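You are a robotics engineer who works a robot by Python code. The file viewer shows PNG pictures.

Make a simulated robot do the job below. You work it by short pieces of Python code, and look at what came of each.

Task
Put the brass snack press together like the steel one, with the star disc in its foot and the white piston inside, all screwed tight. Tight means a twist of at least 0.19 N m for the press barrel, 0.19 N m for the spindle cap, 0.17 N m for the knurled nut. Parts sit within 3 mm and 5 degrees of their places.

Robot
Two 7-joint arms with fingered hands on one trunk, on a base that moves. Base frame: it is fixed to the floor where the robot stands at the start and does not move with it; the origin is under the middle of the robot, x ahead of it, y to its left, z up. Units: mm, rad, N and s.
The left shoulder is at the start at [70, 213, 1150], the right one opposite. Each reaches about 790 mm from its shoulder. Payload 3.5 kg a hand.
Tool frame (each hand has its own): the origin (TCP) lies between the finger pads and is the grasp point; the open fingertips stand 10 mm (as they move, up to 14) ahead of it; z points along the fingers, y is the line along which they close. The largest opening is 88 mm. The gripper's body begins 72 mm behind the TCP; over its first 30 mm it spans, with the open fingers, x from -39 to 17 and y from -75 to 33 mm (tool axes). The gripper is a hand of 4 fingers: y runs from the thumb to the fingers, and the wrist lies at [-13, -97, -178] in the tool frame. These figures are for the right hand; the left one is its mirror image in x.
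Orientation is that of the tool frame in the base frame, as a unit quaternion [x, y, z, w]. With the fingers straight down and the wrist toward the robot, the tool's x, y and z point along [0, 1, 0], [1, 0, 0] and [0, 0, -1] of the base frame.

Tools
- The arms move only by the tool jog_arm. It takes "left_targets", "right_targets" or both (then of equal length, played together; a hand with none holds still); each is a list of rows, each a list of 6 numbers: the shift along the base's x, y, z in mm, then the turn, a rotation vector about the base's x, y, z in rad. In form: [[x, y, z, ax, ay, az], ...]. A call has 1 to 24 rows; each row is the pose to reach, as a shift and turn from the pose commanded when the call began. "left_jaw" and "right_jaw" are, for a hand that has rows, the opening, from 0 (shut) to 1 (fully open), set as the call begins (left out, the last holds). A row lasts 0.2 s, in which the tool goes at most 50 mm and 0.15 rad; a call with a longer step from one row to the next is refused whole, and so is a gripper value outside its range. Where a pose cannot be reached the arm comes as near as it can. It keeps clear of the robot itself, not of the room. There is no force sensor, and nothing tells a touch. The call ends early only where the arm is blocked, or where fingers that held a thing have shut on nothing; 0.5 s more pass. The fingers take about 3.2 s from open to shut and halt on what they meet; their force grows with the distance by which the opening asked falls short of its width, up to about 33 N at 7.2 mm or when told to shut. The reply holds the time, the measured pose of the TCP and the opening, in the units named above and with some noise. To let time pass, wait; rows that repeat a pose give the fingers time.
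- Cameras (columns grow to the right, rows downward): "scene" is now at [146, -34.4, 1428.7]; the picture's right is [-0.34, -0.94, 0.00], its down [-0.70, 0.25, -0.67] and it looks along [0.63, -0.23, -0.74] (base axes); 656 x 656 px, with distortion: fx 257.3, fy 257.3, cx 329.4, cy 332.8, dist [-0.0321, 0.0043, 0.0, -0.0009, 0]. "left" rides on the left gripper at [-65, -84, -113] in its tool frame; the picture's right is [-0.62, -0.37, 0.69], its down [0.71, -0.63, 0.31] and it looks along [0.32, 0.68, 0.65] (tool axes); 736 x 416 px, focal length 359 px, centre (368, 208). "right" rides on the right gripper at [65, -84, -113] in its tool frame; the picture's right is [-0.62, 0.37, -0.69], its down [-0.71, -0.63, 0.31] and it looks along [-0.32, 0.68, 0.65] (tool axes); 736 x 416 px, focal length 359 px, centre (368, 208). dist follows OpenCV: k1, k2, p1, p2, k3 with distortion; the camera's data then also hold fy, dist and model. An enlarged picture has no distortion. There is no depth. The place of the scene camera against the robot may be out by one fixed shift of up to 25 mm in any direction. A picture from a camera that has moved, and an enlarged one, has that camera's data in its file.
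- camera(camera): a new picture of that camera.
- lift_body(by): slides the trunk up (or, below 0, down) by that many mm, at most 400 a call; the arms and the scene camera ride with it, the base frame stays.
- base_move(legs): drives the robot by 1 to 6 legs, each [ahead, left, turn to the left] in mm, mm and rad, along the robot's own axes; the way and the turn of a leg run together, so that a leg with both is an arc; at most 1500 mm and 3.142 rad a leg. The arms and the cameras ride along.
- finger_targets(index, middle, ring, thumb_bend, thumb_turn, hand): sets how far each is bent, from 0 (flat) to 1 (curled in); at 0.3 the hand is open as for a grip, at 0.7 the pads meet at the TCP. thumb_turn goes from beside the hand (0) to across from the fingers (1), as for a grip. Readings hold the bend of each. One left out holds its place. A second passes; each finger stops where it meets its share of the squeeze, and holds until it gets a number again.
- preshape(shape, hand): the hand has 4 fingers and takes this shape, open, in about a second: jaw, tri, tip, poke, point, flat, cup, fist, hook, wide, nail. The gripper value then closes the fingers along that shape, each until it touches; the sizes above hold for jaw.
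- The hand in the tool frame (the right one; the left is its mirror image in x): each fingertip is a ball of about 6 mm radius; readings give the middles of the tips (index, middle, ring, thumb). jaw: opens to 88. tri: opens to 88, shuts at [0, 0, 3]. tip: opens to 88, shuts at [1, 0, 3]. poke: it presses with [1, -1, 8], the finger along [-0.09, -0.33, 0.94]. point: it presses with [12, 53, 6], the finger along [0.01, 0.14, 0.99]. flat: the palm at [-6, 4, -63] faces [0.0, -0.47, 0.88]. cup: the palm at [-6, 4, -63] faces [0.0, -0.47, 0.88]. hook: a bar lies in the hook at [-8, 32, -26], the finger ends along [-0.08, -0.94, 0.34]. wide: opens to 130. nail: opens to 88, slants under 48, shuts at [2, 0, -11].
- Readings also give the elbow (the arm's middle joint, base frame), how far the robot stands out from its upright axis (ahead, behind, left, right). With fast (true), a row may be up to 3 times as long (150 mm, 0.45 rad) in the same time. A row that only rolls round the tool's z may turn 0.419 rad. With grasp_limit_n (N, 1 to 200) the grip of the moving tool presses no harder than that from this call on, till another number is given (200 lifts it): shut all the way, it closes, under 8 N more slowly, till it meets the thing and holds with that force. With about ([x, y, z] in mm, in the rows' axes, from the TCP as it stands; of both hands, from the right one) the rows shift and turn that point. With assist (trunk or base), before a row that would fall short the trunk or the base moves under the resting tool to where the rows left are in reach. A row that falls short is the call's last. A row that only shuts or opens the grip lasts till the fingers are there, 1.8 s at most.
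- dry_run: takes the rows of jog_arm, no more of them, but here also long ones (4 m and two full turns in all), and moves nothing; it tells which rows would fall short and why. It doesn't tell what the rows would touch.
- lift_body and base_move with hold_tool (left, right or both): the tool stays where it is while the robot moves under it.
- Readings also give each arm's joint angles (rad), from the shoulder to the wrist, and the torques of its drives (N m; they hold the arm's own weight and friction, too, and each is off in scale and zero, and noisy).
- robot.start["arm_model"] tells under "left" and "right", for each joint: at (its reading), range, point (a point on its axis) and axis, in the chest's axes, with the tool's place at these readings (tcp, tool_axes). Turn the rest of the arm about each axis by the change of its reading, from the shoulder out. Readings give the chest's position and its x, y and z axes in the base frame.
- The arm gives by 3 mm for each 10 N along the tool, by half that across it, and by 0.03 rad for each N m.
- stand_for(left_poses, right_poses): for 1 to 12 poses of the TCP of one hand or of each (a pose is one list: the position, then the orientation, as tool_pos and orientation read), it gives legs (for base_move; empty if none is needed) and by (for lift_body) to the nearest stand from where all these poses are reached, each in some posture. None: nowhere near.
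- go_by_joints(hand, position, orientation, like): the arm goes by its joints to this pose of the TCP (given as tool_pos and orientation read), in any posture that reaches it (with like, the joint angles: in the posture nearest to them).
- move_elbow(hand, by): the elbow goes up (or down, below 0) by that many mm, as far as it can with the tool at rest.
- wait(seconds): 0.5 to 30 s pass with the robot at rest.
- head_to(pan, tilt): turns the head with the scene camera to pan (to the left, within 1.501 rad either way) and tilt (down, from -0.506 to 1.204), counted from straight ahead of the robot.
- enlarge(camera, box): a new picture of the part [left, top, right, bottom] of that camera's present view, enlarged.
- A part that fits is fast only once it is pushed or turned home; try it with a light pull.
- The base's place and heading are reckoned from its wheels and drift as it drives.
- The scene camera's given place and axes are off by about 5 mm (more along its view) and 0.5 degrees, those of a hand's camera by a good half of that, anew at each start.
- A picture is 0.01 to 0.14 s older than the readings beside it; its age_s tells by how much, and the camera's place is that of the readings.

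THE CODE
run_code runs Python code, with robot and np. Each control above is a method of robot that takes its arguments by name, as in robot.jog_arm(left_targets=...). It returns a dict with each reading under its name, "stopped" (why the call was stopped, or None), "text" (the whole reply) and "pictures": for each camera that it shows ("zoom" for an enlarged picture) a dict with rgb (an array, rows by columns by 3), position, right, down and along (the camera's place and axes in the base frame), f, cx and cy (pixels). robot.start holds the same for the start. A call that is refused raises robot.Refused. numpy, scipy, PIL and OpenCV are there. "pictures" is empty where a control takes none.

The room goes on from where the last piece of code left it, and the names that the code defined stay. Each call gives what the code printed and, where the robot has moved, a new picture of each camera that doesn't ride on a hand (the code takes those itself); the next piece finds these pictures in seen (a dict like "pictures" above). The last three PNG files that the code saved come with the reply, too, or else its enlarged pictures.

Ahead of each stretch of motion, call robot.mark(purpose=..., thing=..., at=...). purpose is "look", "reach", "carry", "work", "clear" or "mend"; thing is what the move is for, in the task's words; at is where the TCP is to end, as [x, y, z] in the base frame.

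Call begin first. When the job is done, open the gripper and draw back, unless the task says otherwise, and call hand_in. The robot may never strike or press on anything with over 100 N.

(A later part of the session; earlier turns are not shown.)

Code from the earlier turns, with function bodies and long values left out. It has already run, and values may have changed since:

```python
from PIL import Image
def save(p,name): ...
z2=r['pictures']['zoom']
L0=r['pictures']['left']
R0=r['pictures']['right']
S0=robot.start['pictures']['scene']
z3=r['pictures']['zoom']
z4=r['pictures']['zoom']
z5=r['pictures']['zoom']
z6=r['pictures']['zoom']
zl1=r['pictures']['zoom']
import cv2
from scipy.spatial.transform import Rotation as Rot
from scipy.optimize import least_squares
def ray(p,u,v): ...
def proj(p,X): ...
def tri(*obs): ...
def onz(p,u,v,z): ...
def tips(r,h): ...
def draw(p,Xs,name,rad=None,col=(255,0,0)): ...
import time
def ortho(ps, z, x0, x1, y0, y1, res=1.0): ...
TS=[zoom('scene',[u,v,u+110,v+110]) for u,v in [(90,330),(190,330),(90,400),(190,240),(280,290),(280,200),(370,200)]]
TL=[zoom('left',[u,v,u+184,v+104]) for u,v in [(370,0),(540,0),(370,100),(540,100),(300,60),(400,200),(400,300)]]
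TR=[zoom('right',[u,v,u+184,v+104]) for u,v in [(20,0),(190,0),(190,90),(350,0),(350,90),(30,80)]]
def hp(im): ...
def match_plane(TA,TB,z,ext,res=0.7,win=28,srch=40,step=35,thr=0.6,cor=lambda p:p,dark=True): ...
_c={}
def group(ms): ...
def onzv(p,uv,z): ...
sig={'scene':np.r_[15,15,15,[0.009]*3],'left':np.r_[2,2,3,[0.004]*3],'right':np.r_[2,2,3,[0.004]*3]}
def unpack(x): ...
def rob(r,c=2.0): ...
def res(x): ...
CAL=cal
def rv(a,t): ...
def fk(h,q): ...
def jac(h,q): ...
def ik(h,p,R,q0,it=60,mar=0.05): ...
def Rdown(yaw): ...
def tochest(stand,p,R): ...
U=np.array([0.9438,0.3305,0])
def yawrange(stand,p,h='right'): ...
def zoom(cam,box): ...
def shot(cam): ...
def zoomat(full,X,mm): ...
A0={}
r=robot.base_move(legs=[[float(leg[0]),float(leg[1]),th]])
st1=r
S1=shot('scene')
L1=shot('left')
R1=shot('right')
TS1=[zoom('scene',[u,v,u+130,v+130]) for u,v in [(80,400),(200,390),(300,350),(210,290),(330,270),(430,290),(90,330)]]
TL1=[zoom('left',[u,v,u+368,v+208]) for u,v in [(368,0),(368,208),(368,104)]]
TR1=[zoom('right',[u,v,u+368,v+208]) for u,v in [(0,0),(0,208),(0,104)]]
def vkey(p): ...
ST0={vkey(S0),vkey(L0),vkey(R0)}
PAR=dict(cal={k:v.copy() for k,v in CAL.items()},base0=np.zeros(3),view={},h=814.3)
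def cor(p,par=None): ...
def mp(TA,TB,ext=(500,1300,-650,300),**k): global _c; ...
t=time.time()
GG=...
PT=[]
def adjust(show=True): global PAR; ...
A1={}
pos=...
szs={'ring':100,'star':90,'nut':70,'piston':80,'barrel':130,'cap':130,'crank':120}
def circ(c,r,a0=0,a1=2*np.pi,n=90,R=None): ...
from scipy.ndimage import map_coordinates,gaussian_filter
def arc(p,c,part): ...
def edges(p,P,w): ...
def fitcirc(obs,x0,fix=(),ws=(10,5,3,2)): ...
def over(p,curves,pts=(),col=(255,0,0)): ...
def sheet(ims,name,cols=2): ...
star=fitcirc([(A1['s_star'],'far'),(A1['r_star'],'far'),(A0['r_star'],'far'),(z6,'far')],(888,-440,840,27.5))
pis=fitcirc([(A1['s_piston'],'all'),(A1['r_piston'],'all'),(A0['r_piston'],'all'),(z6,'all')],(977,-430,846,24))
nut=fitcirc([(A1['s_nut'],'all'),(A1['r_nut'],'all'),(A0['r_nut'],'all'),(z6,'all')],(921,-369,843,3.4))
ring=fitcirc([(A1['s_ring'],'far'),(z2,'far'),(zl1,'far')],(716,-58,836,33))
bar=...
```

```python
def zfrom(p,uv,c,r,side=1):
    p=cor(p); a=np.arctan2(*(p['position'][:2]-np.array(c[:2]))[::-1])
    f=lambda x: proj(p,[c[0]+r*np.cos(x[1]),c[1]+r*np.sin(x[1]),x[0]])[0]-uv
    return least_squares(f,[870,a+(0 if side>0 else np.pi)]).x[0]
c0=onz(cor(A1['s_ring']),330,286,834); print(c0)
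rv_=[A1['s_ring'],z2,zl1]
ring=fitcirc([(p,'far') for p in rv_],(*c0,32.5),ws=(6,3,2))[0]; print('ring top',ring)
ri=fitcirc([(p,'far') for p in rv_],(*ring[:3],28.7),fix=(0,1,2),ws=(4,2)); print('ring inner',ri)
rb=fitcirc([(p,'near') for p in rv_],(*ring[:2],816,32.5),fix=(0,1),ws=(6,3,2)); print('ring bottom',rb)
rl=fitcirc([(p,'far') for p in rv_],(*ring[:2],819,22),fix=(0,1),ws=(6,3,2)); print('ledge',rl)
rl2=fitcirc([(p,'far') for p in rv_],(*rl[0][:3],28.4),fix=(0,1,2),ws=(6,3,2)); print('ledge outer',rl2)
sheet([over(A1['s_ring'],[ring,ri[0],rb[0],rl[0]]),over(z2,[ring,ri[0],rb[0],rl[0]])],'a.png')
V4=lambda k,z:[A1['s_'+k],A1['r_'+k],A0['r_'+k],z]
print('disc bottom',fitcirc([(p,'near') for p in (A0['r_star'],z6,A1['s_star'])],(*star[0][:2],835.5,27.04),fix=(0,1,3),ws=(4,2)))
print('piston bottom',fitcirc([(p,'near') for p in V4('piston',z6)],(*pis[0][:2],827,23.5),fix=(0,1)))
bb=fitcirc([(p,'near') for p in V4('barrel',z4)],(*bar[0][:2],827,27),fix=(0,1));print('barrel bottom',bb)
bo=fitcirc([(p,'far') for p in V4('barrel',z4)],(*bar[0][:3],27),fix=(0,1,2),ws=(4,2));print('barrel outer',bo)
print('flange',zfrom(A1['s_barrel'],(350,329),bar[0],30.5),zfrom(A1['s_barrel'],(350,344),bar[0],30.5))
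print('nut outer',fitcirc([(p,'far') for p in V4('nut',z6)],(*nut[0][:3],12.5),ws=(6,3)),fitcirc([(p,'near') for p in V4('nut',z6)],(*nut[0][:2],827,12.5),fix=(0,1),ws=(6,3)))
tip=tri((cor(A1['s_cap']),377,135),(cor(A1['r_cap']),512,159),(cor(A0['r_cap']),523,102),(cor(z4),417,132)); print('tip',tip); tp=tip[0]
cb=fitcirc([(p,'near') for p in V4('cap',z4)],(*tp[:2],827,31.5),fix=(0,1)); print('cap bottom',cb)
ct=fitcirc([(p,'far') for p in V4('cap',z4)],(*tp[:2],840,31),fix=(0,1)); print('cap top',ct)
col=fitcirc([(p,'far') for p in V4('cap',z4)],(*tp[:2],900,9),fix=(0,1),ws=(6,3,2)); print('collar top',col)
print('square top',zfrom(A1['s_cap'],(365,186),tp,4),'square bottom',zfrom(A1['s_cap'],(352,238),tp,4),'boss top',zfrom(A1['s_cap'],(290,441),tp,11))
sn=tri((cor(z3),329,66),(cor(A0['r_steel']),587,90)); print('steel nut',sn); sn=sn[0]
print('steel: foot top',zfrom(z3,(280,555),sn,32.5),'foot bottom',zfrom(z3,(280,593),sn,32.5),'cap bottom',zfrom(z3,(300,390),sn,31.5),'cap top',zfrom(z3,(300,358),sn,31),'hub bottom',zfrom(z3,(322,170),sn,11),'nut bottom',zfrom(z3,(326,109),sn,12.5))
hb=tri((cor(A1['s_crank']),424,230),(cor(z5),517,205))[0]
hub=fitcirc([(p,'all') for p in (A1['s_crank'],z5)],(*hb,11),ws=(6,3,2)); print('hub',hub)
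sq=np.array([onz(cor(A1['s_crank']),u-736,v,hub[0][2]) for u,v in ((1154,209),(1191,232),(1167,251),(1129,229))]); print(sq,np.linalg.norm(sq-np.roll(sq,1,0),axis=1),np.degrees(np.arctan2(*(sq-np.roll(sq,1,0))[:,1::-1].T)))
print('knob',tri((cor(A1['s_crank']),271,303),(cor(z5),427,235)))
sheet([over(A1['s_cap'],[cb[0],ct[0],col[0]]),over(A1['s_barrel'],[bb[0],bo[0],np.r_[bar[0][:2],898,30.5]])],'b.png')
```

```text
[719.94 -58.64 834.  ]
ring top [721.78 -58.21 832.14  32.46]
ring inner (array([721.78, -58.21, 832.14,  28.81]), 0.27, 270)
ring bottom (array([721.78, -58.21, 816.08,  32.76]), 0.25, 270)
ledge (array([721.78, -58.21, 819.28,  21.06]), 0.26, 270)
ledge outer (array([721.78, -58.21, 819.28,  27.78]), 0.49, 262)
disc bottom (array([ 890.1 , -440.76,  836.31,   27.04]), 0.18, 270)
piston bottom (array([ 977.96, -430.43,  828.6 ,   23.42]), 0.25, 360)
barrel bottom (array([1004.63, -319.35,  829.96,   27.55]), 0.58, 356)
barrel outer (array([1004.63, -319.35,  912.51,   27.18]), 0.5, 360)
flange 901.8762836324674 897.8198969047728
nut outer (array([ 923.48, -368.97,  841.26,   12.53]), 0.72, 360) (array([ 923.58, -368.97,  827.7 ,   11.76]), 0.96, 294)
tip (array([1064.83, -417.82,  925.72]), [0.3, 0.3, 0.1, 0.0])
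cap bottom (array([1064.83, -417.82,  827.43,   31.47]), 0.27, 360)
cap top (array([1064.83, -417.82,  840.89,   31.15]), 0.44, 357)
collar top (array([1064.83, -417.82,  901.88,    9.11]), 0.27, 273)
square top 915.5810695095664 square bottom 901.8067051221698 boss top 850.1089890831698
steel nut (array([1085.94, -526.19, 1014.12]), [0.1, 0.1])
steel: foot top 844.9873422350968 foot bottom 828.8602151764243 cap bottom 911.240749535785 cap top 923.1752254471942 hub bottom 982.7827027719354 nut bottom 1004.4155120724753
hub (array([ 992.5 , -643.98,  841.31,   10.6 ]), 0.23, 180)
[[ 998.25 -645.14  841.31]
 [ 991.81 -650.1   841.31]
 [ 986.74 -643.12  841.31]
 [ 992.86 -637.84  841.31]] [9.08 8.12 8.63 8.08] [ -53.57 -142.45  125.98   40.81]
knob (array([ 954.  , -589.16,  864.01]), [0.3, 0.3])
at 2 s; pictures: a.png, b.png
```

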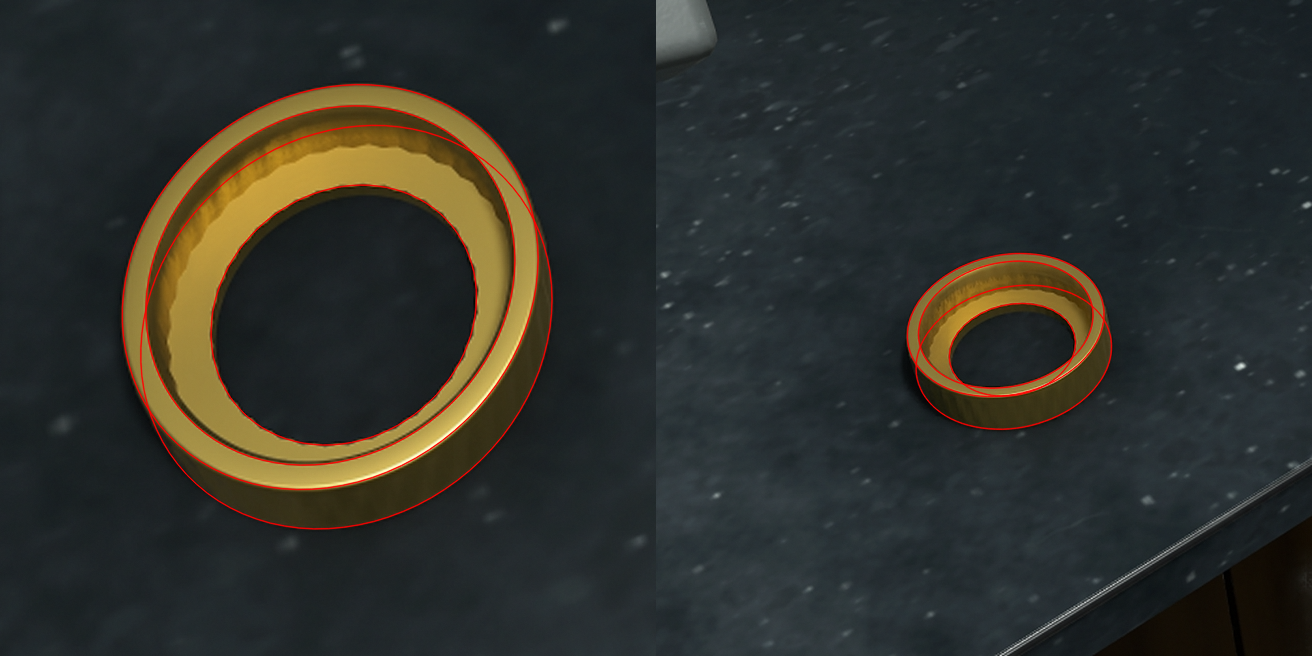

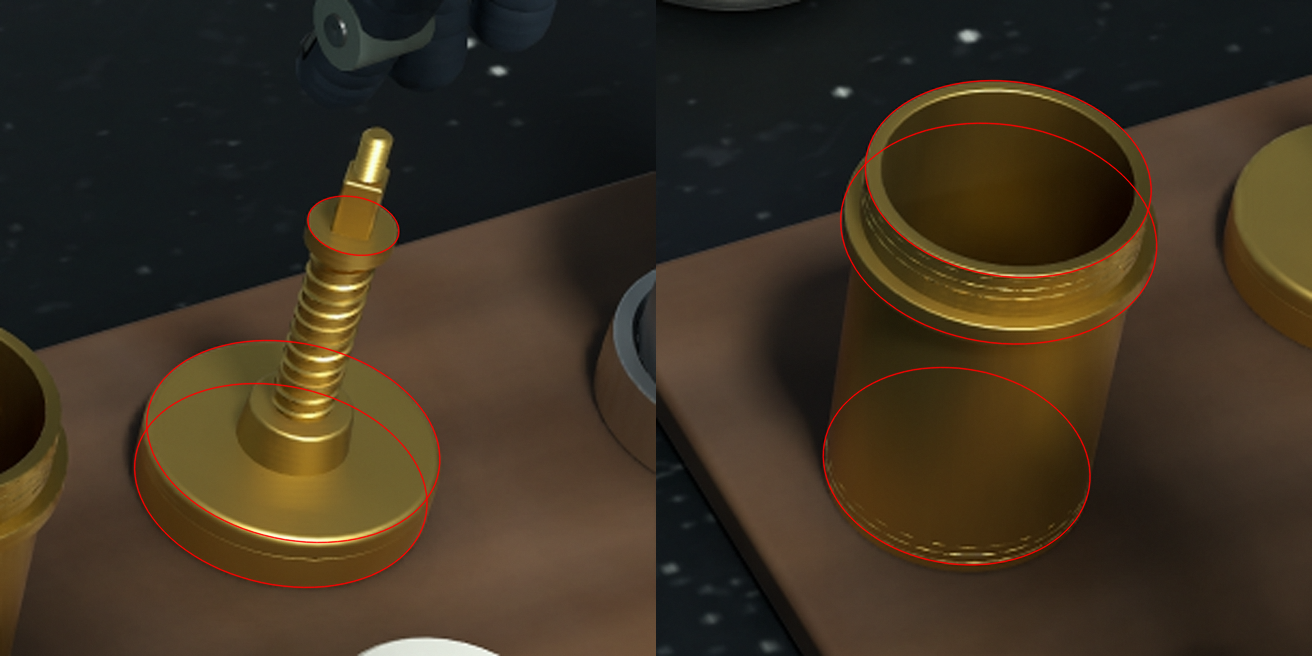

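```python
from scipy.interpolate import PchipInterpolator
last=st1
def meas(h,r=None):
    r=last if r is None else r
    return np.array(r[h+'_tool_pos'],float),Rot.from_quat(r[h+'_orientation']).as_matrix()
CMD={h:meas(h) for h in('left','right')}
def chest(p,R):
    A=np.array(last['chest axes']).T; return A.T@(np.array(p)-np.array(last['chest position'])),A.T@R
def Rleft(yaw,t,roll=0): return rv([0,0,1],yaw)@rv([1,0,0],-t)@Rdown(0)@rv([0,0,1],roll)
def dense(start,wps,blend=30):
    """polyline through poses with rounded corners; returns positions, rotations, cost"""
    P=[np.array(start[0],float)]+[np.array(w[0],float) for w in wps]; Rs=[start[1]]+[w[1] for w in wps]
    Q=[Rot.from_matrix(R).as_quat() for R in Rs]
    for i in range(1,len(Q)):
        if Q[i]@Q[i-1]<0: Q[i]=-Q[i]
    X=np.c_[np.array(P),np.array(Q)*660]; out=[X[0]]
    for i in range(1,len(X)-1):
        a,b=X[i]-X[i-1],X[i+1]-X[i]; la,lb=np.linalg.norm(a),np.linalg.norm(b)
        A=X[i]-a*min(blend/la,0.5 if i>1 else 0.7); B=X[i]+b*min(blend/lb,0.5 if i<len(X)-2 else 0.7)
        out+=list(np.linspace(out[-1],A,30)[1:]); out+=[(1-s)**2*A+2*s*(1-s)*X[i]+s*s*B for s in np.linspace(0,1,20)[1:]]
    out+=list(np.linspace(out[-1],X[-1],30)[1:]); out=np.array(out)
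    R=Rot.from_quat(out[:,3:]); c=np.maximum(np.linalg.norm(np.diff(out[:,:3],axis=0),axis=1)/50,(R[1:]*R[:-1].inv()).magnitude()/0.15)
    return out,np.r_[0,np.cumsum(c+1e-9)]
def prof(n):
    k=np.arange(n)+0.5; ra=max(min(2.5,n/2),0.5); v=np.minimum(1,np.minimum(k/ra,(n-k)/ra)); return np.cumsum(v)/v.sum()
def nrows(L,sp):
    n=1
    while np.diff(np.r_[0,prof(n)]).max()*L>sp: n+=1
    return n
def plan(sp=0.8,blend=30,n=None,**W):
    D={h:dense(CMD[h],w,blend) for h,w in W.items()}
    n=n or max(nrows(d[1][-1],sp) for d in D.values()); out={}
    for h,(X,s) in D.items():
        Y=np.array([np.interp(prof(n)*s[-1],s,X[:,j]) for j in range(7)]).T
        out[h]=[(y[:3],Rot.from_quat(y[3:]).as_matrix()) for y in Y]
    return out
def rows(h,poses): return [[float(v) for v in np.r_[p-CMD[h][0],Rot.from_matrix(R@CMD[h][1].T).as_rotvec()]] for p,R in poses]
def report(hs=('left','right')):
    for h in hs:
        p,R=meas(h); print(h,'t',last['time'],'pos',p,'err',p-CMD[h][0],'rot err mrad',Rot.from_matrix(R@CMD[h][1].T).as_rotvec()*1000,'w',last[h+'_grip_width'],'bend',last[h+'_bend']); print('   tips',last[h+'_fingertips']); print('   q',last[h+'_joint angles'],'tau',last[h+'_joint torques'])
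def run(pl,quiet=False,**kw):
    global last
    r=robot.jog_arm(**{h+'_targets':rows(h,ps) for h,ps in pl.items()},**kw); last=r
    for h,ps in pl.items(): CMD[h]=(ps[-1][0].copy(),ps[-1][1].copy())
    if r['stopped']: print('STOPPED',r['stopped'],'\n',r['text'][:400])
    if not quiet: report(pl.keys())
    return r
def dry(pl): r=robot.dry_run(**{h+'_targets':rows(h,ps) for h,ps in pl.items()}); print(r['text'][:600]); return r
def sim(h,poses,q=None):
    q=np.array(last[h+'_joint angles']) if q is None else q; worst=0
    for p,R in poses: q,e,Ps=ik(h,*chest(p,R),q); worst=max(worst,e)
    return q,round(worst,4),Ps[3]
RING=ring[:3].copy()
for yaw in (0.6,0.337,0.1,-0.15):
    for t in (55,65):
        pl=plan(left=[(np.r_[RING[:2],827],Rleft(yaw,np.radians(t)))]); print(yaw,t,sim('left',pl['left']))
pl=plan(left=[(np.r_[RING[:2],827],Rleft(0.1,np.radians(57)))],right=[((890,-441,900),Rdown(0.337))]); print(len(pl['left'])); dry(pl)
```

```text
0.6 55 (array([ 1.55,  0.23,  0.33,  2.1 , -1.15,  1.04, -0.65]), np.float64(0.0), array([355.76, 272.11, -33.67]))
0.6 65 (array([ 1.26,  0.48,  0.6 ,  2.03, -1.18,  0.76, -0.9 ]), np.float64(0.0001), array([ 316.9 ,  334.35, -104.44]))
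0.337 55 (array([ 1.52,  0.54,  0.57,  2.06, -0.68,  0.61, -0.65]), np.float64(0.0), array([326.79, 352.16, -35.74]))
0.337 65 (array([ 1.38,  0.59,  0.61,  1.97, -0.83,  0.43, -0.69]), np.float64(0.0), array([313.06, 363.55, -70.2 ]))
0.1 55 (array([ 1.57,  0.58,  0.59,  1.96, -0.52,  0.28, -0.62]), np.float64(0.0), array([322.64, 362.29, -22.7 ]))
0.1 65 (array([ 1.45,  0.61,  0.63,  1.86, -0.65,  0.12, -0.6 ]), np.float64(0.0), array([313.18, 370.03, -53.81]))
-0.15 55 (array([ 1.59,  0.56,  0.62,  1.8 , -0.43, -0.06, -0.62]), np.float64(0.0), array([326.19, 356.86, -16.55]))
-0.15 65 (array([ 1.47,  0.59,  0.67,  1.69, -0.54, -0.22, -0.56]), np.float64(0.0), array([319.21, 362.11, -48.  ]))
11
every row is in reach
left fingertips at the last pose, as now bent (base frame): [[769.0, -57.0, 832.0], [769.0, -50.0, 820.0], [768.0, -40.0, 809.0], [670.0, -63.0, 828.0]]
right fingertips at the last pose, as now bent (base frame): [[931.0, -419.0, 900.0], [937.0, -432.0, 899.0], [942.0, -445.0, 902.0], [840.0, -457.0, 901.0]]
at 2 s; pictures: scene
```

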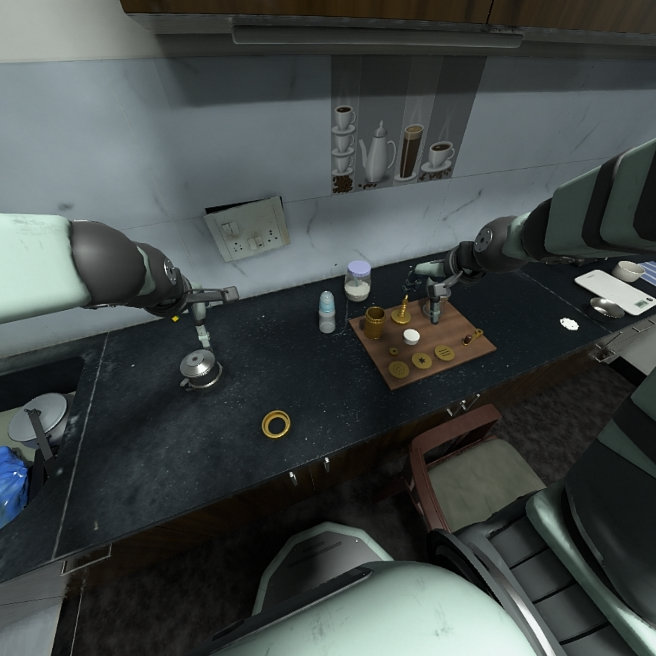

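```python
robot.mark(purpose='reach',thing='star disc',at=[890,-441,844])
last=robot.preshape(shape='tri',hand='right'); report()
for h in CMD: CMD[h]=meas(h)
RL=Rleft(0.1,np.radians(55))
pl=plan(left=[((714,17,870),RL)],right=[((889,-439,885),Rdown(0.337))])
r=run(pl,right_jaw=0.76)
print(r['chest position'],r['chest axes'])
S2=shot('scene');L2=shot('left');R2=shot('right'); sheet([L2,R2],'a.png')
```

```text
left t 3.1 pos [ 799.6   39.2 1080.9] err [-3.3  0.1  1.5] rot err mrad [ 1.63 -1.16 -0.  ] w 87.8 bend [0.3, 0.3, 0.3, 0.3, 0.97]
   tips [[-5.8, 48.9, 1.8], [9.5, 50.3, 3.2], [23.2, 49.7, -0.1], [-0.4, -49.7, 0.8]]
   q [2.637, 0.08, 0.709, 1.812, 0.691, -0.237, 0.077] tau [10.52, 4.14, 2.29, -5.02, -0.05, 0.37, 0.11]
right t 3.1 pos [ 860.6 -369.1 1072.7] err [-3.7  0.4  0.6] rot err mrad [ 1.63 -1.16 -0.  ] w 86.4 bend [0.31, 0.3, 0.92, 0.3, 0.97]
   tips [[6.7, 48.5, 2.9], [-7.2, 49.7, 2.6], [-21.2, -5.6, -42.0], [0.4, -50.1, 0.6]]
   q [2.967, 0.117, -0.538, 2.129, -0.321, -0.222, -0.386] tau [6.28, -4.09, -0.3, -5.05, -0.2, 0.42, 0.07]
left t 6.6 pos [714.7  18.2 871.7] err [0.7 1.2 1.7] rot err mrad [5.86 3.26 3.79] w 87.8 bend [0.3, 0.3, 0.3, 0.3, 0.97]
   tips [[-5.8, 48.9, 1.8], [9.5, 50.3, 3.2], [23.2, 49.7, -0.1], [-0.4, -49.7, 0.8]]
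   q [1.789, 0.812, 0.515, 2.018, -0.414, 0.068, -0.595] tau [11.71, -0.41, 3.84, 1.44, -1.64, -0.01, 0.06]
right t 6.6 pos [ 890.8 -438.2  885.4] err [1.8 0.8 0.4] rot err mrad [2.31 3.26 1.2 ] w 66.5 bend [0.4, 0.39, 0.95, 0.4, 0.98]
   tips [[7.2, 39.3, 2.8], [-7.1, 39.8, 2.2], [-20.5, -6.6, -46.7], [0.7, -40.3, 2.1]]
   q [2.4, 0.456, -0.607, 1.951, -0.532, 0.162, -0.66] tau [10.17, -6.1, -0.99, -2.68, -0.49, 0.38, 0.0]
[323.3, -186.8, 1150.3] [[0.9455, 0.3255, -0.003], [-0.3255, 0.9455, 0.0003], [0.0029, 0.0006, 1.0]]
at 7 s; pictures: scene, a.png
```

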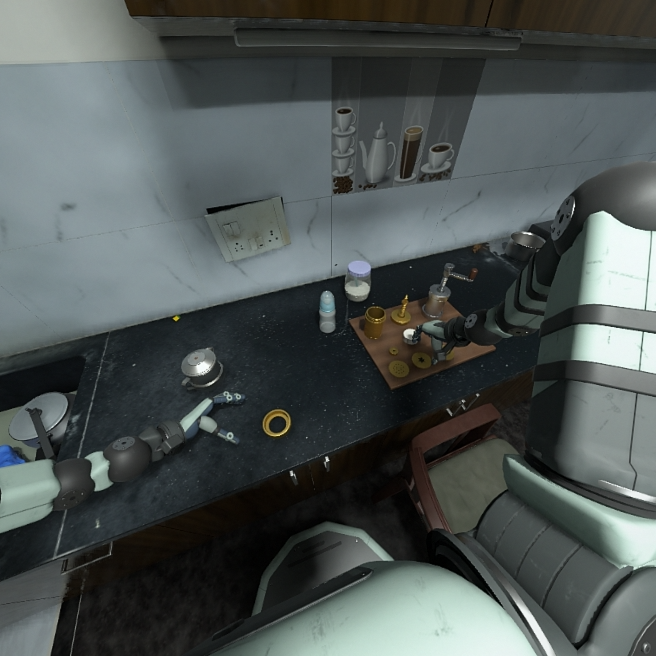

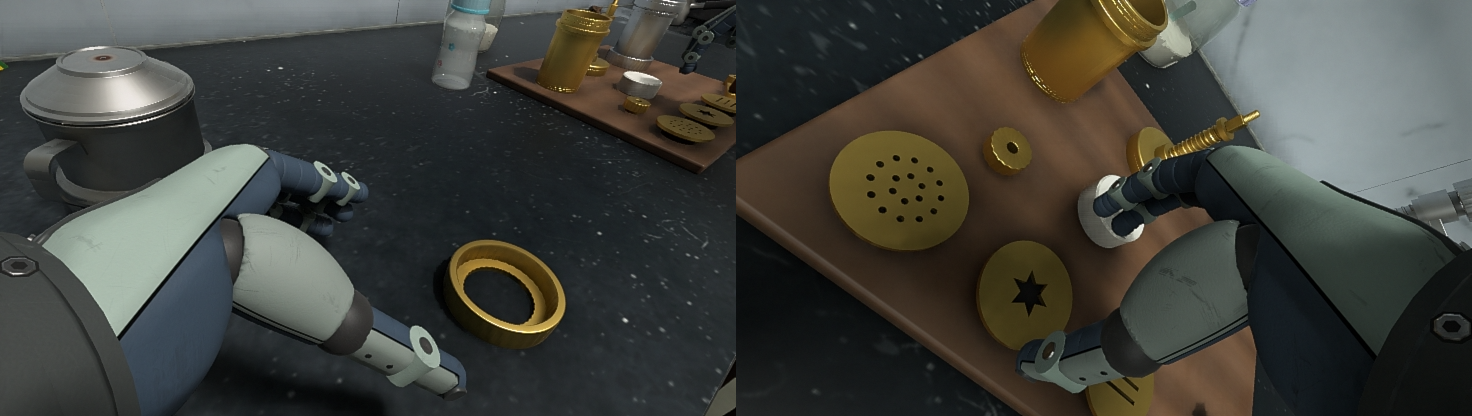

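```python
LOOSE={vkey(S1),vkey(L1),vkey(R1)}
def adjust(show=True):
    global PAR
    keys=sorted({cor(p)['_k'] for g in GG for p in (g[0],g[2])}|{cor(o[0])['_k'] for ob in PT for o in ob})
    SV={k:np.r_[[0.3]*3,[0.001]*3]*(4 if k in LOOSE else 1) for k in keys}; sb=np.array([8,8,0.01])
    def unp(x): return dict(cal={n:x[6*i:6*i+6]*sig[n] for i,n in enumerate(('scene','left','right'))},base0=x[18:21]*sb,h=815+x[21]*30,view={k:x[22+6*i:28+6*i]*SV[k] for i,k in enumerate(keys)})
    def res(x):
        par=unp(x); r=[x]; cc={}
        def C(p):
            if id(p) not in cc: cc[id(p)]=cor(p,par)
            return cc[id(p)]
        for a,ua,b,ub in GG: r.append(rob((proj(C(a),onzv(C(b),ub,par['h']))-ua).ravel()/0.4))
        for ob in PT:
            X,_=tri(*[(C(p),u,v) for p,u,v in ob])
            for p,u,v in ob: r.append(rob((proj(C(p),X)[0]-(u,v))*((X-C(p)['position'])@C(p)['along'])/p['f']/0.15))
        return np.concatenate(r)
    x0=np.concatenate([PAR['cal'][n]/sig[n] for n in ('scene','left','right')]+[PAR['base0']/sb,[(PAR['h']-815)/30]]+[PAR['view'].get(k,np.zeros(6))/SV[k] for k in keys])
    s=least_squares(res,x0,method='lm'); PAR=unp(s.x); sd=np.sqrt(np.diag(np.linalg.inv(s.jac.T@s.jac)))
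    if show:
        print('h',PAR['h'],'+-',sd[21]*30,'base0',PAR['base0']*[1,1,1000],'rms',np.std(s.fun[len(x0):]))
        for i,n in enumerate(('scene','left','right')): print(n,PAR['cal'][n]*[1,1,1,1000,1000,1000],'+-',sd[6*i:6*i+6]*sig[n]*[1,1,1,1000,1000,1000])
        for k in keys: print(k[0],np.array(k[1:4]),PAR['view'][k]*[1,1,1,1000,1000,1000])
def track(X,ref,others,half=6,srch=4,res=0.1):
    X=np.array(X,float); ob=[(ref,*proj(cor(ref),X)[0])]
    def pat(p,hh): return cv2.GaussianBlur(cv2.cvtColor(ortho(cor(p),X[2],X[0]-hh-res/2,X[0]+hh,X[1]-hh-res/2,X[1]+hh,res)[0],cv2.COLOR_RGB2GRAY).astype(np.float32),(0,0),2)
    A=pat(ref,half)
    for p in others:
        c=cv2.matchTemplate(pat(p,half+srch),A,cv2.TM_CCOEFF_NORMED); _,mx,_,(bj,bi)=cv2.minMaxLoc(c)
        d=np.array([srch-bi*res,srch-bj*res,0]); print(p['cam'],d[:2],round(mx,2),end=' | ')
        if mx>0.75: ob.append((p,*proj(cor(p),X+d)[0]))
    print(); return ob
TS2=[zoom('scene',[u,v,u+130,v+130]) for u,v in [(200,390),(300,350),(210,290),(330,270)]]
TL2=[zoom('left',[u,v,u+368,v+208]) for u,v in [(368,60),(368,208)]]
TR2=[zoom('right',[0,0,368,208])]
HD=onz(cor(A1['s_star']),0,0,839.3); HD=onz(cor(TR1[1]),339,240,839.3); print(HD)
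A2={'r_holes':zoomat(R2,HD,75),'r_star':zoomat(R2,star[0][:3],80),'r_nut':zoomat(R2,nut[0][:3],50),'r_cap':zoomat(R2,(1065,-418,890),100),'s_holes':zoomat(S2,HD,100),'s_star':zoomat(S2,star[0][:3]+[0,0,20],140),'s_cap':zoomat(S2,(1065,-418,872),130),'s_nut':zoomat(S2,nut[0][:3],80),'l_ring':zoomat(L2,RING-[0,0,6],85),'s_ring':zoomat(S2,RING-[0,0,6],100),'l_board':zoom('left',[552,40,736,144]),'s_steel':zoomat(S2,(1086,-526,975),130)}
t=time.time()
for A,B in ((TS2,TS1),(TS2,TL2),(TS2,TR2)): GG+=group(mp(A,B,step=35 if B is not TS1 else 60))
PT.append(track(HD,A2['r_holes'],[A2['s_holes'],TR1[1],z6],half=18))
PT.append(track(nut[0][:3],A1['r_nut'],[A2['r_nut'],A2['s_nut'],A1['s_nut'],A0['r_nut']],half=6))
adjust(); print(time.time()-t)
sheet([A2['r_cap'],A2['l_board'],over(A2['r_star'],[star[0]]),over(A2['l_ring'],[ring])],'a.png'); sheet([A2['s_star'],A2['s_steel']],'b.png')
```

```text
[ 862.43 -371.56  839.3 ]
158 matches, mean shift [-1.38 -0.51  0.  ]
156 matches, mean shift [ 3.19 -6.97  0.  ]
scene [0.3 0.3] 0.95 | right [-1.2  0. ] 0.81 | scene [-1.3 -0.2] 0.88 | 
right [2.  0.3] 0.97 | scene [1.5 0.6] 0.94 | scene [-0.2  0.2] 0.97 | right [0.2 0. ] 0.93 | 
h 819.2327355004429 +- 0.704600668231067 base0 [ 1.17  1.97 -4.28] rms 0.2701229447038317
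scene [ 9.3  -0.01  8.36 -0.04 -4.98  1.34] +- [0.74 1.35 1.77 0.75 1.15 1.18]
left [-1.89  1.52 -4.36 -3.84 -4.89  2.8 ] +- [0.95 1.21 1.04 0.83 0.97 1.06]
right [ 1.65 -1.4  -2.2  -1.24 -1.14  2.65] +- [1.12 1.09 1.17 1.33 1.07 1.28]
left [ 444.4   -7.6 1194.1] [ 0.22  0.26 -0.22 -0.65 -0.7   0.03]
left [626.6  65.5 990.8] [-0.2  -0.15  0.17  0.46  0.34  0.3 ]
left [ 746.3  -49.3 1192.5] [-0.99 -1.21  0.11 -0.66  0.73 -2.49]
right [ 368.7 -283.6 1185.2] [-0.03  0.19 -0.38 -0.28 -0.12  0.04]
right [ 763.1 -335.8 1185.5] [ 0.86 -0.82  2.12  0.6   1.42  0.6 ]
right [ 789.4 -406.6  998.3] [ 0.02 -0.17  0.23  0.17 -0.04  0.09]
scene [ 146.   -34.4 1428.7] [-0.29 -0.59  0.44  0.13 -0.35 -0.28]
scene [ 469.5 -171.7 1428.8] [ 0.27  0.54 -0.41 -0.16  0.27  0.28]
scene [ 474.9 -173.5 1428.1] [ 0.4   0.81 -0.43  0.34  0.16  0.35]
12.40385127067566
at 7 s; pictures: a.png, b.png
```

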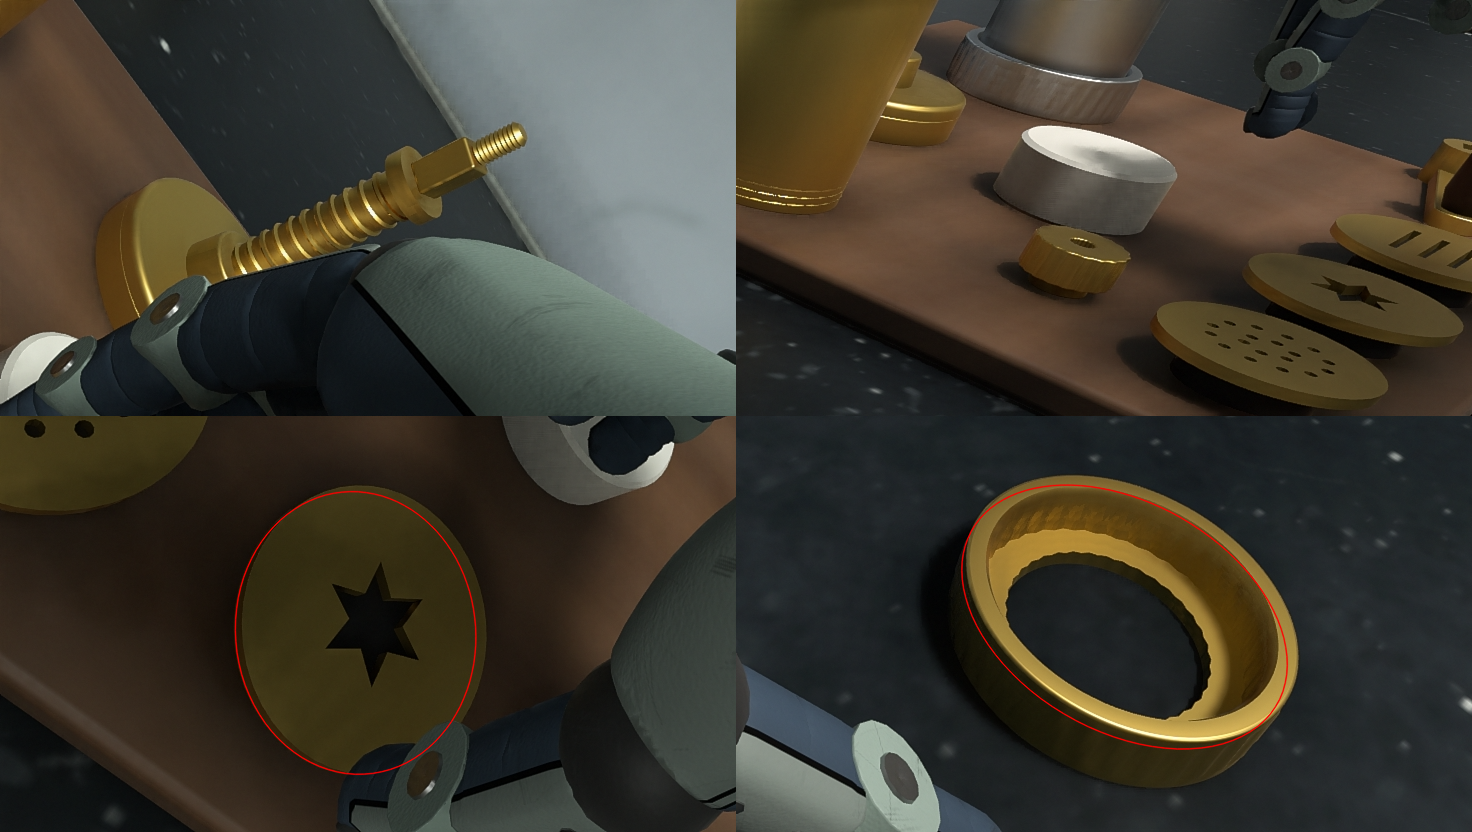

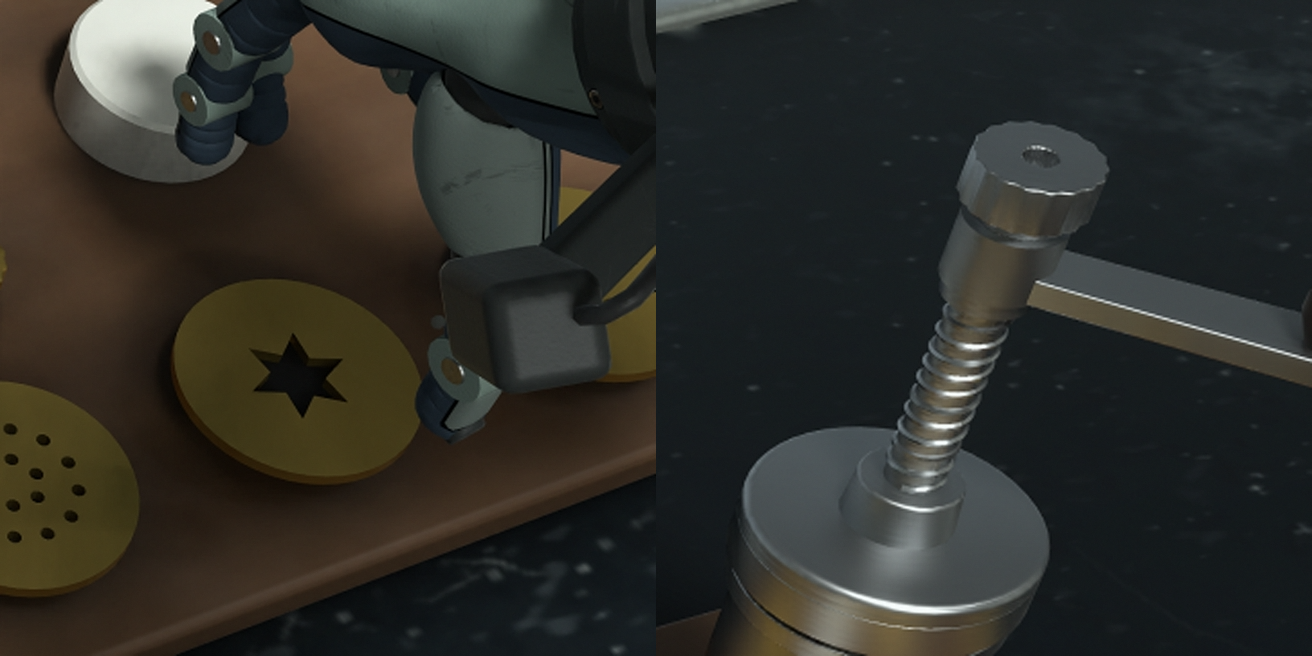

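```python
def X_of(ob): return tri(*[(cor(p),u,v) for p,u,v in ob])
HD=X_of(PT[0])[0]; NT=X_of(PT[1])[0]; print(HD,NT)
PT[0]=track(HD,A2['r_holes'],[A2['s_holes'],TR1[1],z6,A2['l_board']],half=18)
PT.append([(A1['s_cap'],376,138),(A1['r_cap'],509,160),(A0['r_cap'],520,104),(z4,417,135),(A2['r_cap'],517,134)])
adjust(); print(X_of(PT[2]),X_of(PT[0]),X_of(PT[1]))
def refit(obs,old,ref,**k):
    # start on the ray of the old estimate, at the new height
    return fitcirc(obs,old,**k)
dz=PAR['h']-815.24
star=fitcirc([(A1['s_star'],'far'),(A1['r_star'],'far'),(A0['r_star'],'far'),(A2['r_star'],'far'),(A2['s_star'],'far'),(A2['l_board'],'far')],(889,-439.7,839.3+dz,27)); print('star',star)
ring=fitcirc([(p,'far') for p in rv_+[A2['l_ring'],A2['s_ring']]],(*onz(cor(A1['s_ring']),330,286,832.1+dz),32.3),ws=(10,5,3,2)); print('ring',ring); ring=ring[0]; RING=ring[:3].copy()
def tipb(h,r=None): return [np.r_[x,6] for x in tips(last if r is None else r,h)]
zz=zoom('right',[230,150,700,416])
sheet([over(zz,[star[0]],tipb('right')),over(A2['l_board'],[star[0]],tipb('right')),over(A2['s_star'],[star[0]],tipb('right')),over(A2['l_ring'],[ring],tipb('left'))],'a.png')
```

```text
[ 860.56 -370.82  843.3 ] [ 922.9  -367.96  845.18]
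scene [0.3 0. ] 0.95 | right [0.4 0.2] 0.81 | scene [0.3 0. ] 0.88 | left [0.3 0. ] 0.94 | 
h 819.8069793894575 +- 0.671669049717305 base0 [ 2.19  1.97 -4.68] rms 0.2733051256208647
scene [ 9.09  0.3  10.63 -0.14 -4.81  1.41] +- [0.73 1.35 1.58 0.75 1.14 1.18]
left [-1.06  1.31 -3.66 -3.86 -4.72  2.88] +- [0.91 1.21 1.01 0.83 0.96 1.06]
right [ 0.71 -2.01 -1.25 -1.26 -1.81  2.71] +- [1.08 1.06 1.12 1.31 1.04 1.19]
left [ 444.4   -7.6 1194.1] [ 0.24  0.32 -0.25 -0.68 -0.78 -0.08]
left [626.6  65.5 990.8] [-0.21 -0.23  0.23  0.46  0.44  0.4 ]
left [ 746.3  -49.3 1192.5] [-0.77 -0.96 -0.22 -0.49  0.81 -2.3 ]
right [ 368.7 -283.6 1185.2] [ 0.03  0.25 -0.53 -0.2   0.47 -0.09]
right [ 763.1 -335.8 1185.5] [ 0.83 -0.6   1.6   0.11  1.95  0.3 ]
right [ 789.4 -406.6  998.3] [-0.06 -0.26  0.42  0.12 -0.7   0.24]
scene [ 146.   -34.4 1428.7] [-0.36 -0.72  0.57  0.19 -0.47 -0.43]
scene [ 469.5 -171.7 1428.8] [ 0.33  0.66 -0.53 -0.21  0.39  0.41]
scene [ 474.9 -173.5 1428.1] [ 0.48  0.95 -0.56  0.31  0.26  0.5 ]
(array([1062.36, -415.66,  928.94]), [0.3, 0.2, 0.0, 0.1, 0.1]) (array([ 860.24, -370.04,  843.77]), [0.1, 0.0, 0.2, 0.0, 0.0]) (array([ 922.02, -367.25,  845.56]), [0.1, 0.0, 0.1, 0.1, 0.1])
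star (array([ 888.92, -438.78,  843.81,   26.87]), 0.25, 525)
ring (array([721.09, -58.62, 836.6 ,  32.25]), 0.25, 450)
at 7 s; pictures: a.png
```

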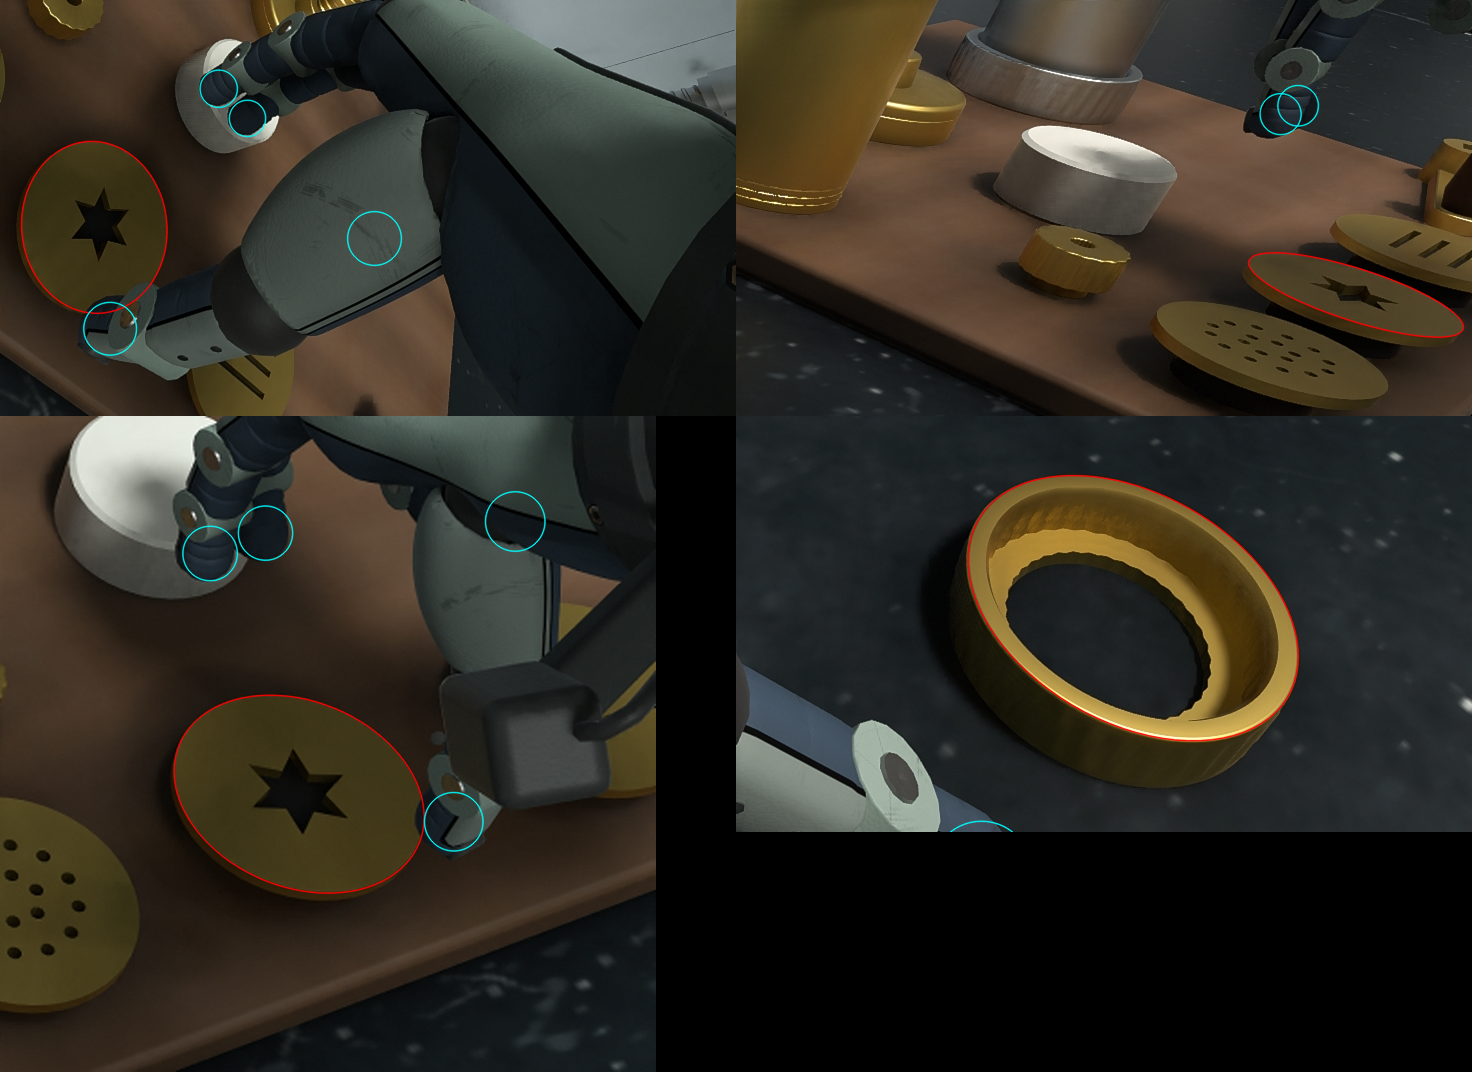

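```python
def comp(h,p,R):
    pm,Rm=meas(h); return np.array(p,float)-(pm-CMD[h][0]), CMD[h][1]@Rm.T@R
r=run(plan(sp=0.5,right=[comp('right',(888.9,-438.9,844.6),Rdown(0.337))]))
def trio(X,mm=100,curves=(),name='a.png',cams=('scene','left','right'),hand='right'):
    out={}
    for c in cams:
        f=shot(c); out[c+'_full']=f; out[c]=zoomat(f,X,mm*(1.2 if c=='scene' else 0.8))
    ims=[over(out[c],curves,tipb(hand) if hand else []) for c in cams]
    if len(ims)==3:
        im=np.zeros((832,656+736,3),np.uint8); im[:656,:656]=ims[0]; im[:416,656:]=ims[1]; im[416:,656:]=ims[2]; Image.fromarray(im).save(name)
    else: sheet(ims,name)
    return out
o=trio(star[0][:3],100,[star[0]])
```

```text
right t 7.5 pos [ 886.5 -439.8  844.7] err [-0.6 -0.1  0.5] rot err mrad [2.78 0.48 5.2 ] w 66.5 bend [0.4, 0.39, 0.95, 0.4, 0.98]
   tips [[7.2, 39.3, 2.8], [-7.1, 39.8, 2.2], [-20.5, -6.6, -46.7], [0.7, -40.3, 2.1]]
   q [2.274, 0.517, -0.548, 1.913, -0.545, 0.248, -0.7] tau [9.88, -4.9, -1.05, -2.28, -0.56, 0.39, -0.02]
at 7 s; pictures: scene, a.png
```

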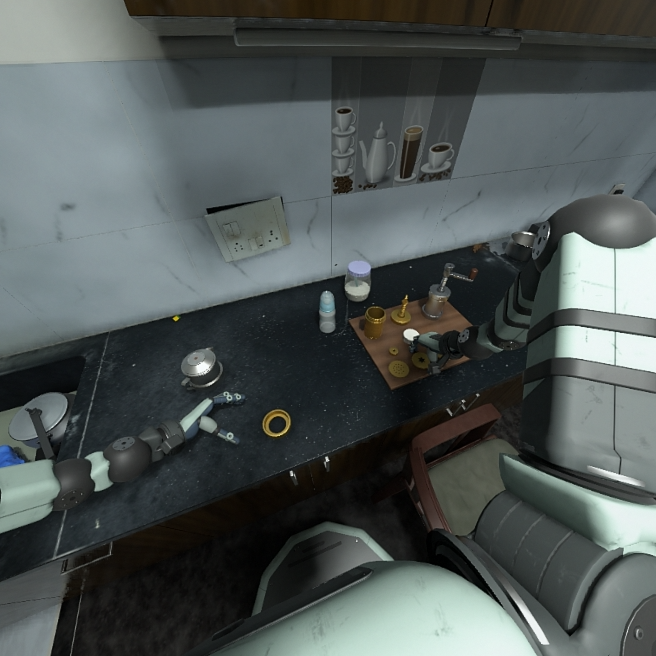

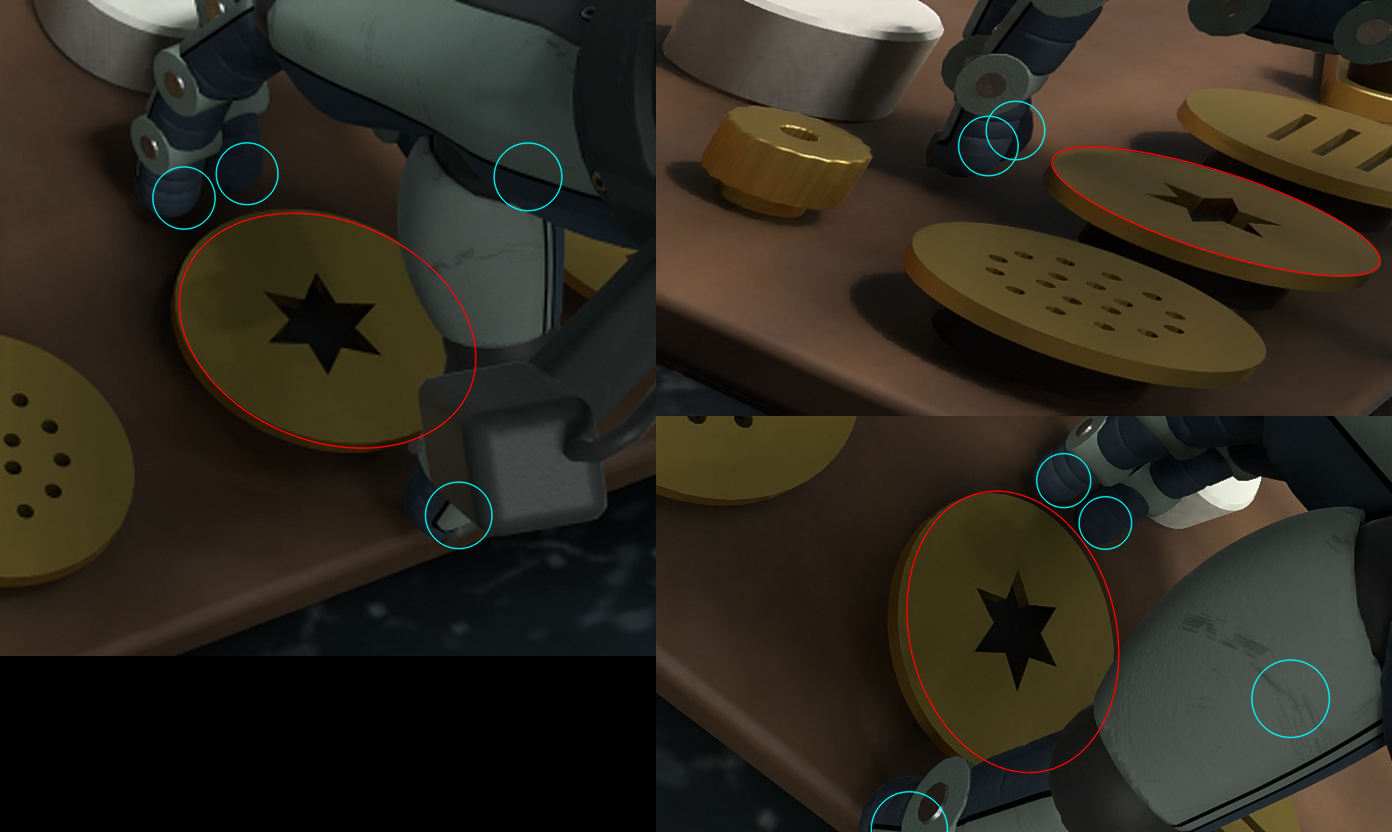

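```python
def hold(h,n=1,d=(0,0,0)): return {h:[(CMD[h][0]+np.array(d,float),CMD[h][1])]*n}
r=run(hold('right',2,(1.3,0.6,-0.3)),right_jaw=0,grasp_limit_n=7)
o=trio(star[0][:3],100,[star[0]])
```

```text
right t 8.3 pos [ 888.9 -439.   845.2] err [0.5 0.1 1.3] rot err mrad [ 4.41 -0.68  5.2 ] w 50.6 bend [0.47, 0.47, 0.95, 0.47, 0.99]
   tips [[6.6, 31.0, 3.1], [-8.0, 31.1, 2.7], [-20.5, -6.6, -46.7], [0.3, -31.4, 1.6]]
   q [2.272, 0.515, -0.545, 1.908, -0.541, 0.246, -0.693] tau [10.14, -5.23, -0.85, -2.59, -0.42, 0.32, 0.04]
at 8 s; pictures: scene, a.png
```

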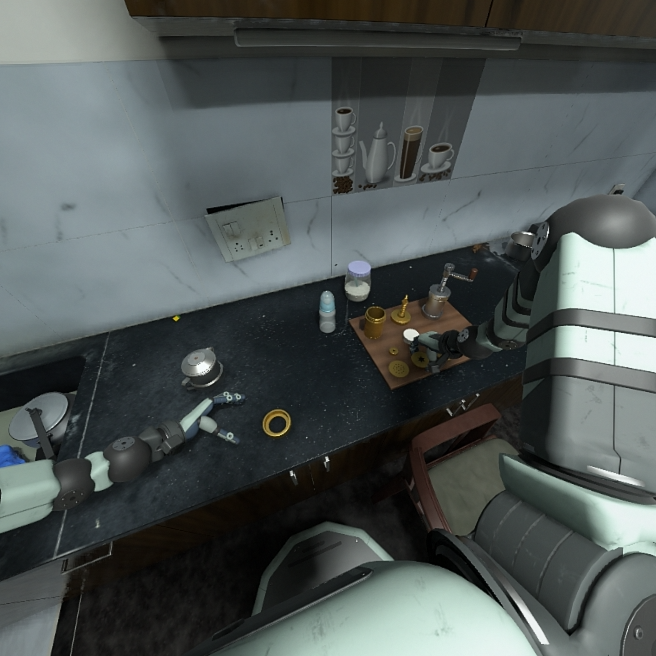

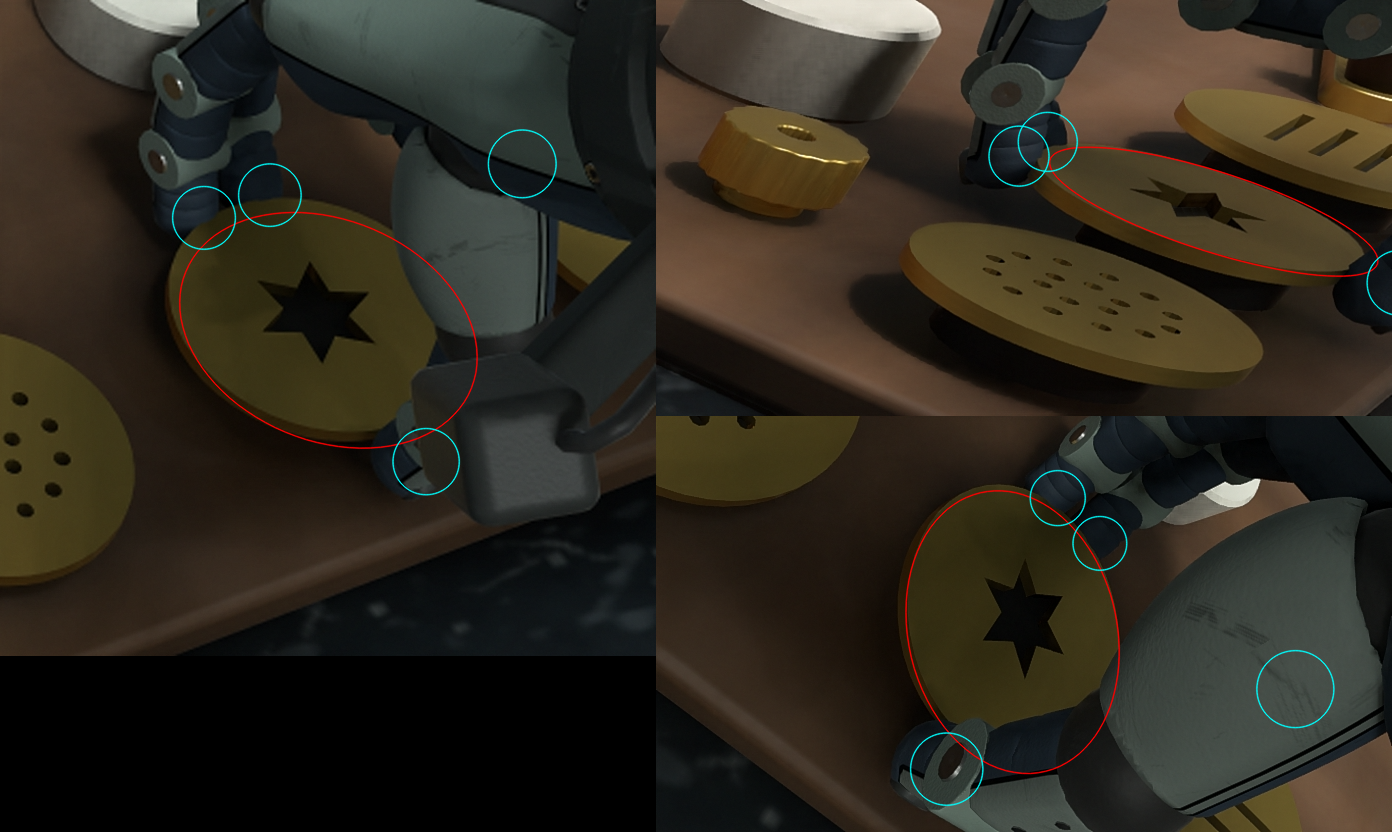

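```python
p0,R0_=CMD['right']; Rr=Rdown(1.1)
pl=plan(sp=0.8,blend=40,right=[(p0+[0,0,50],R0_),((724,-66,890),Rr),((721.1,-58.6,855),Rr)])
print(len(pl['right'])); d=dry(pl)
if 'every row is in reach' in d['text']:
    robot.mark(purpose='carry',thing='star disc',at=[721,-58.6,847])
    r=run(pl); o=trio(RING+[0,0,8],100,[ring])
```

```text
15
every row is in reach
right fingertips at the last pose, as now bent (base frame): [[729.0, -28.0, 853.0], [743.0, -34.0, 853.0], [738.0, -73.0, 903.0], [707.0, -87.0, 854.0]]
right t 12.5 pos [722.  -59.  856.1] err [ 0.9 -0.4  1.1] rot err mrad [-5.83  1.4   4.61] w 46.6 bend [0.49, 0.48, 1.0, 0.5, 1.0]
   tips [[6.9, 28.8, 2.7], [-7.4, 30.1, 3.1], [-20.7, -3.9, -54.6], [0.8, -31.2, 2.5]]
   q [2.279, -0.168, 0.311, 2.131, -0.168, 0.433, -0.506] tau [10.76, 3.15, 0.24, -2.25, -0.42, 0.45, -0.01]
at 13 s; pictures: scene, a.png
```

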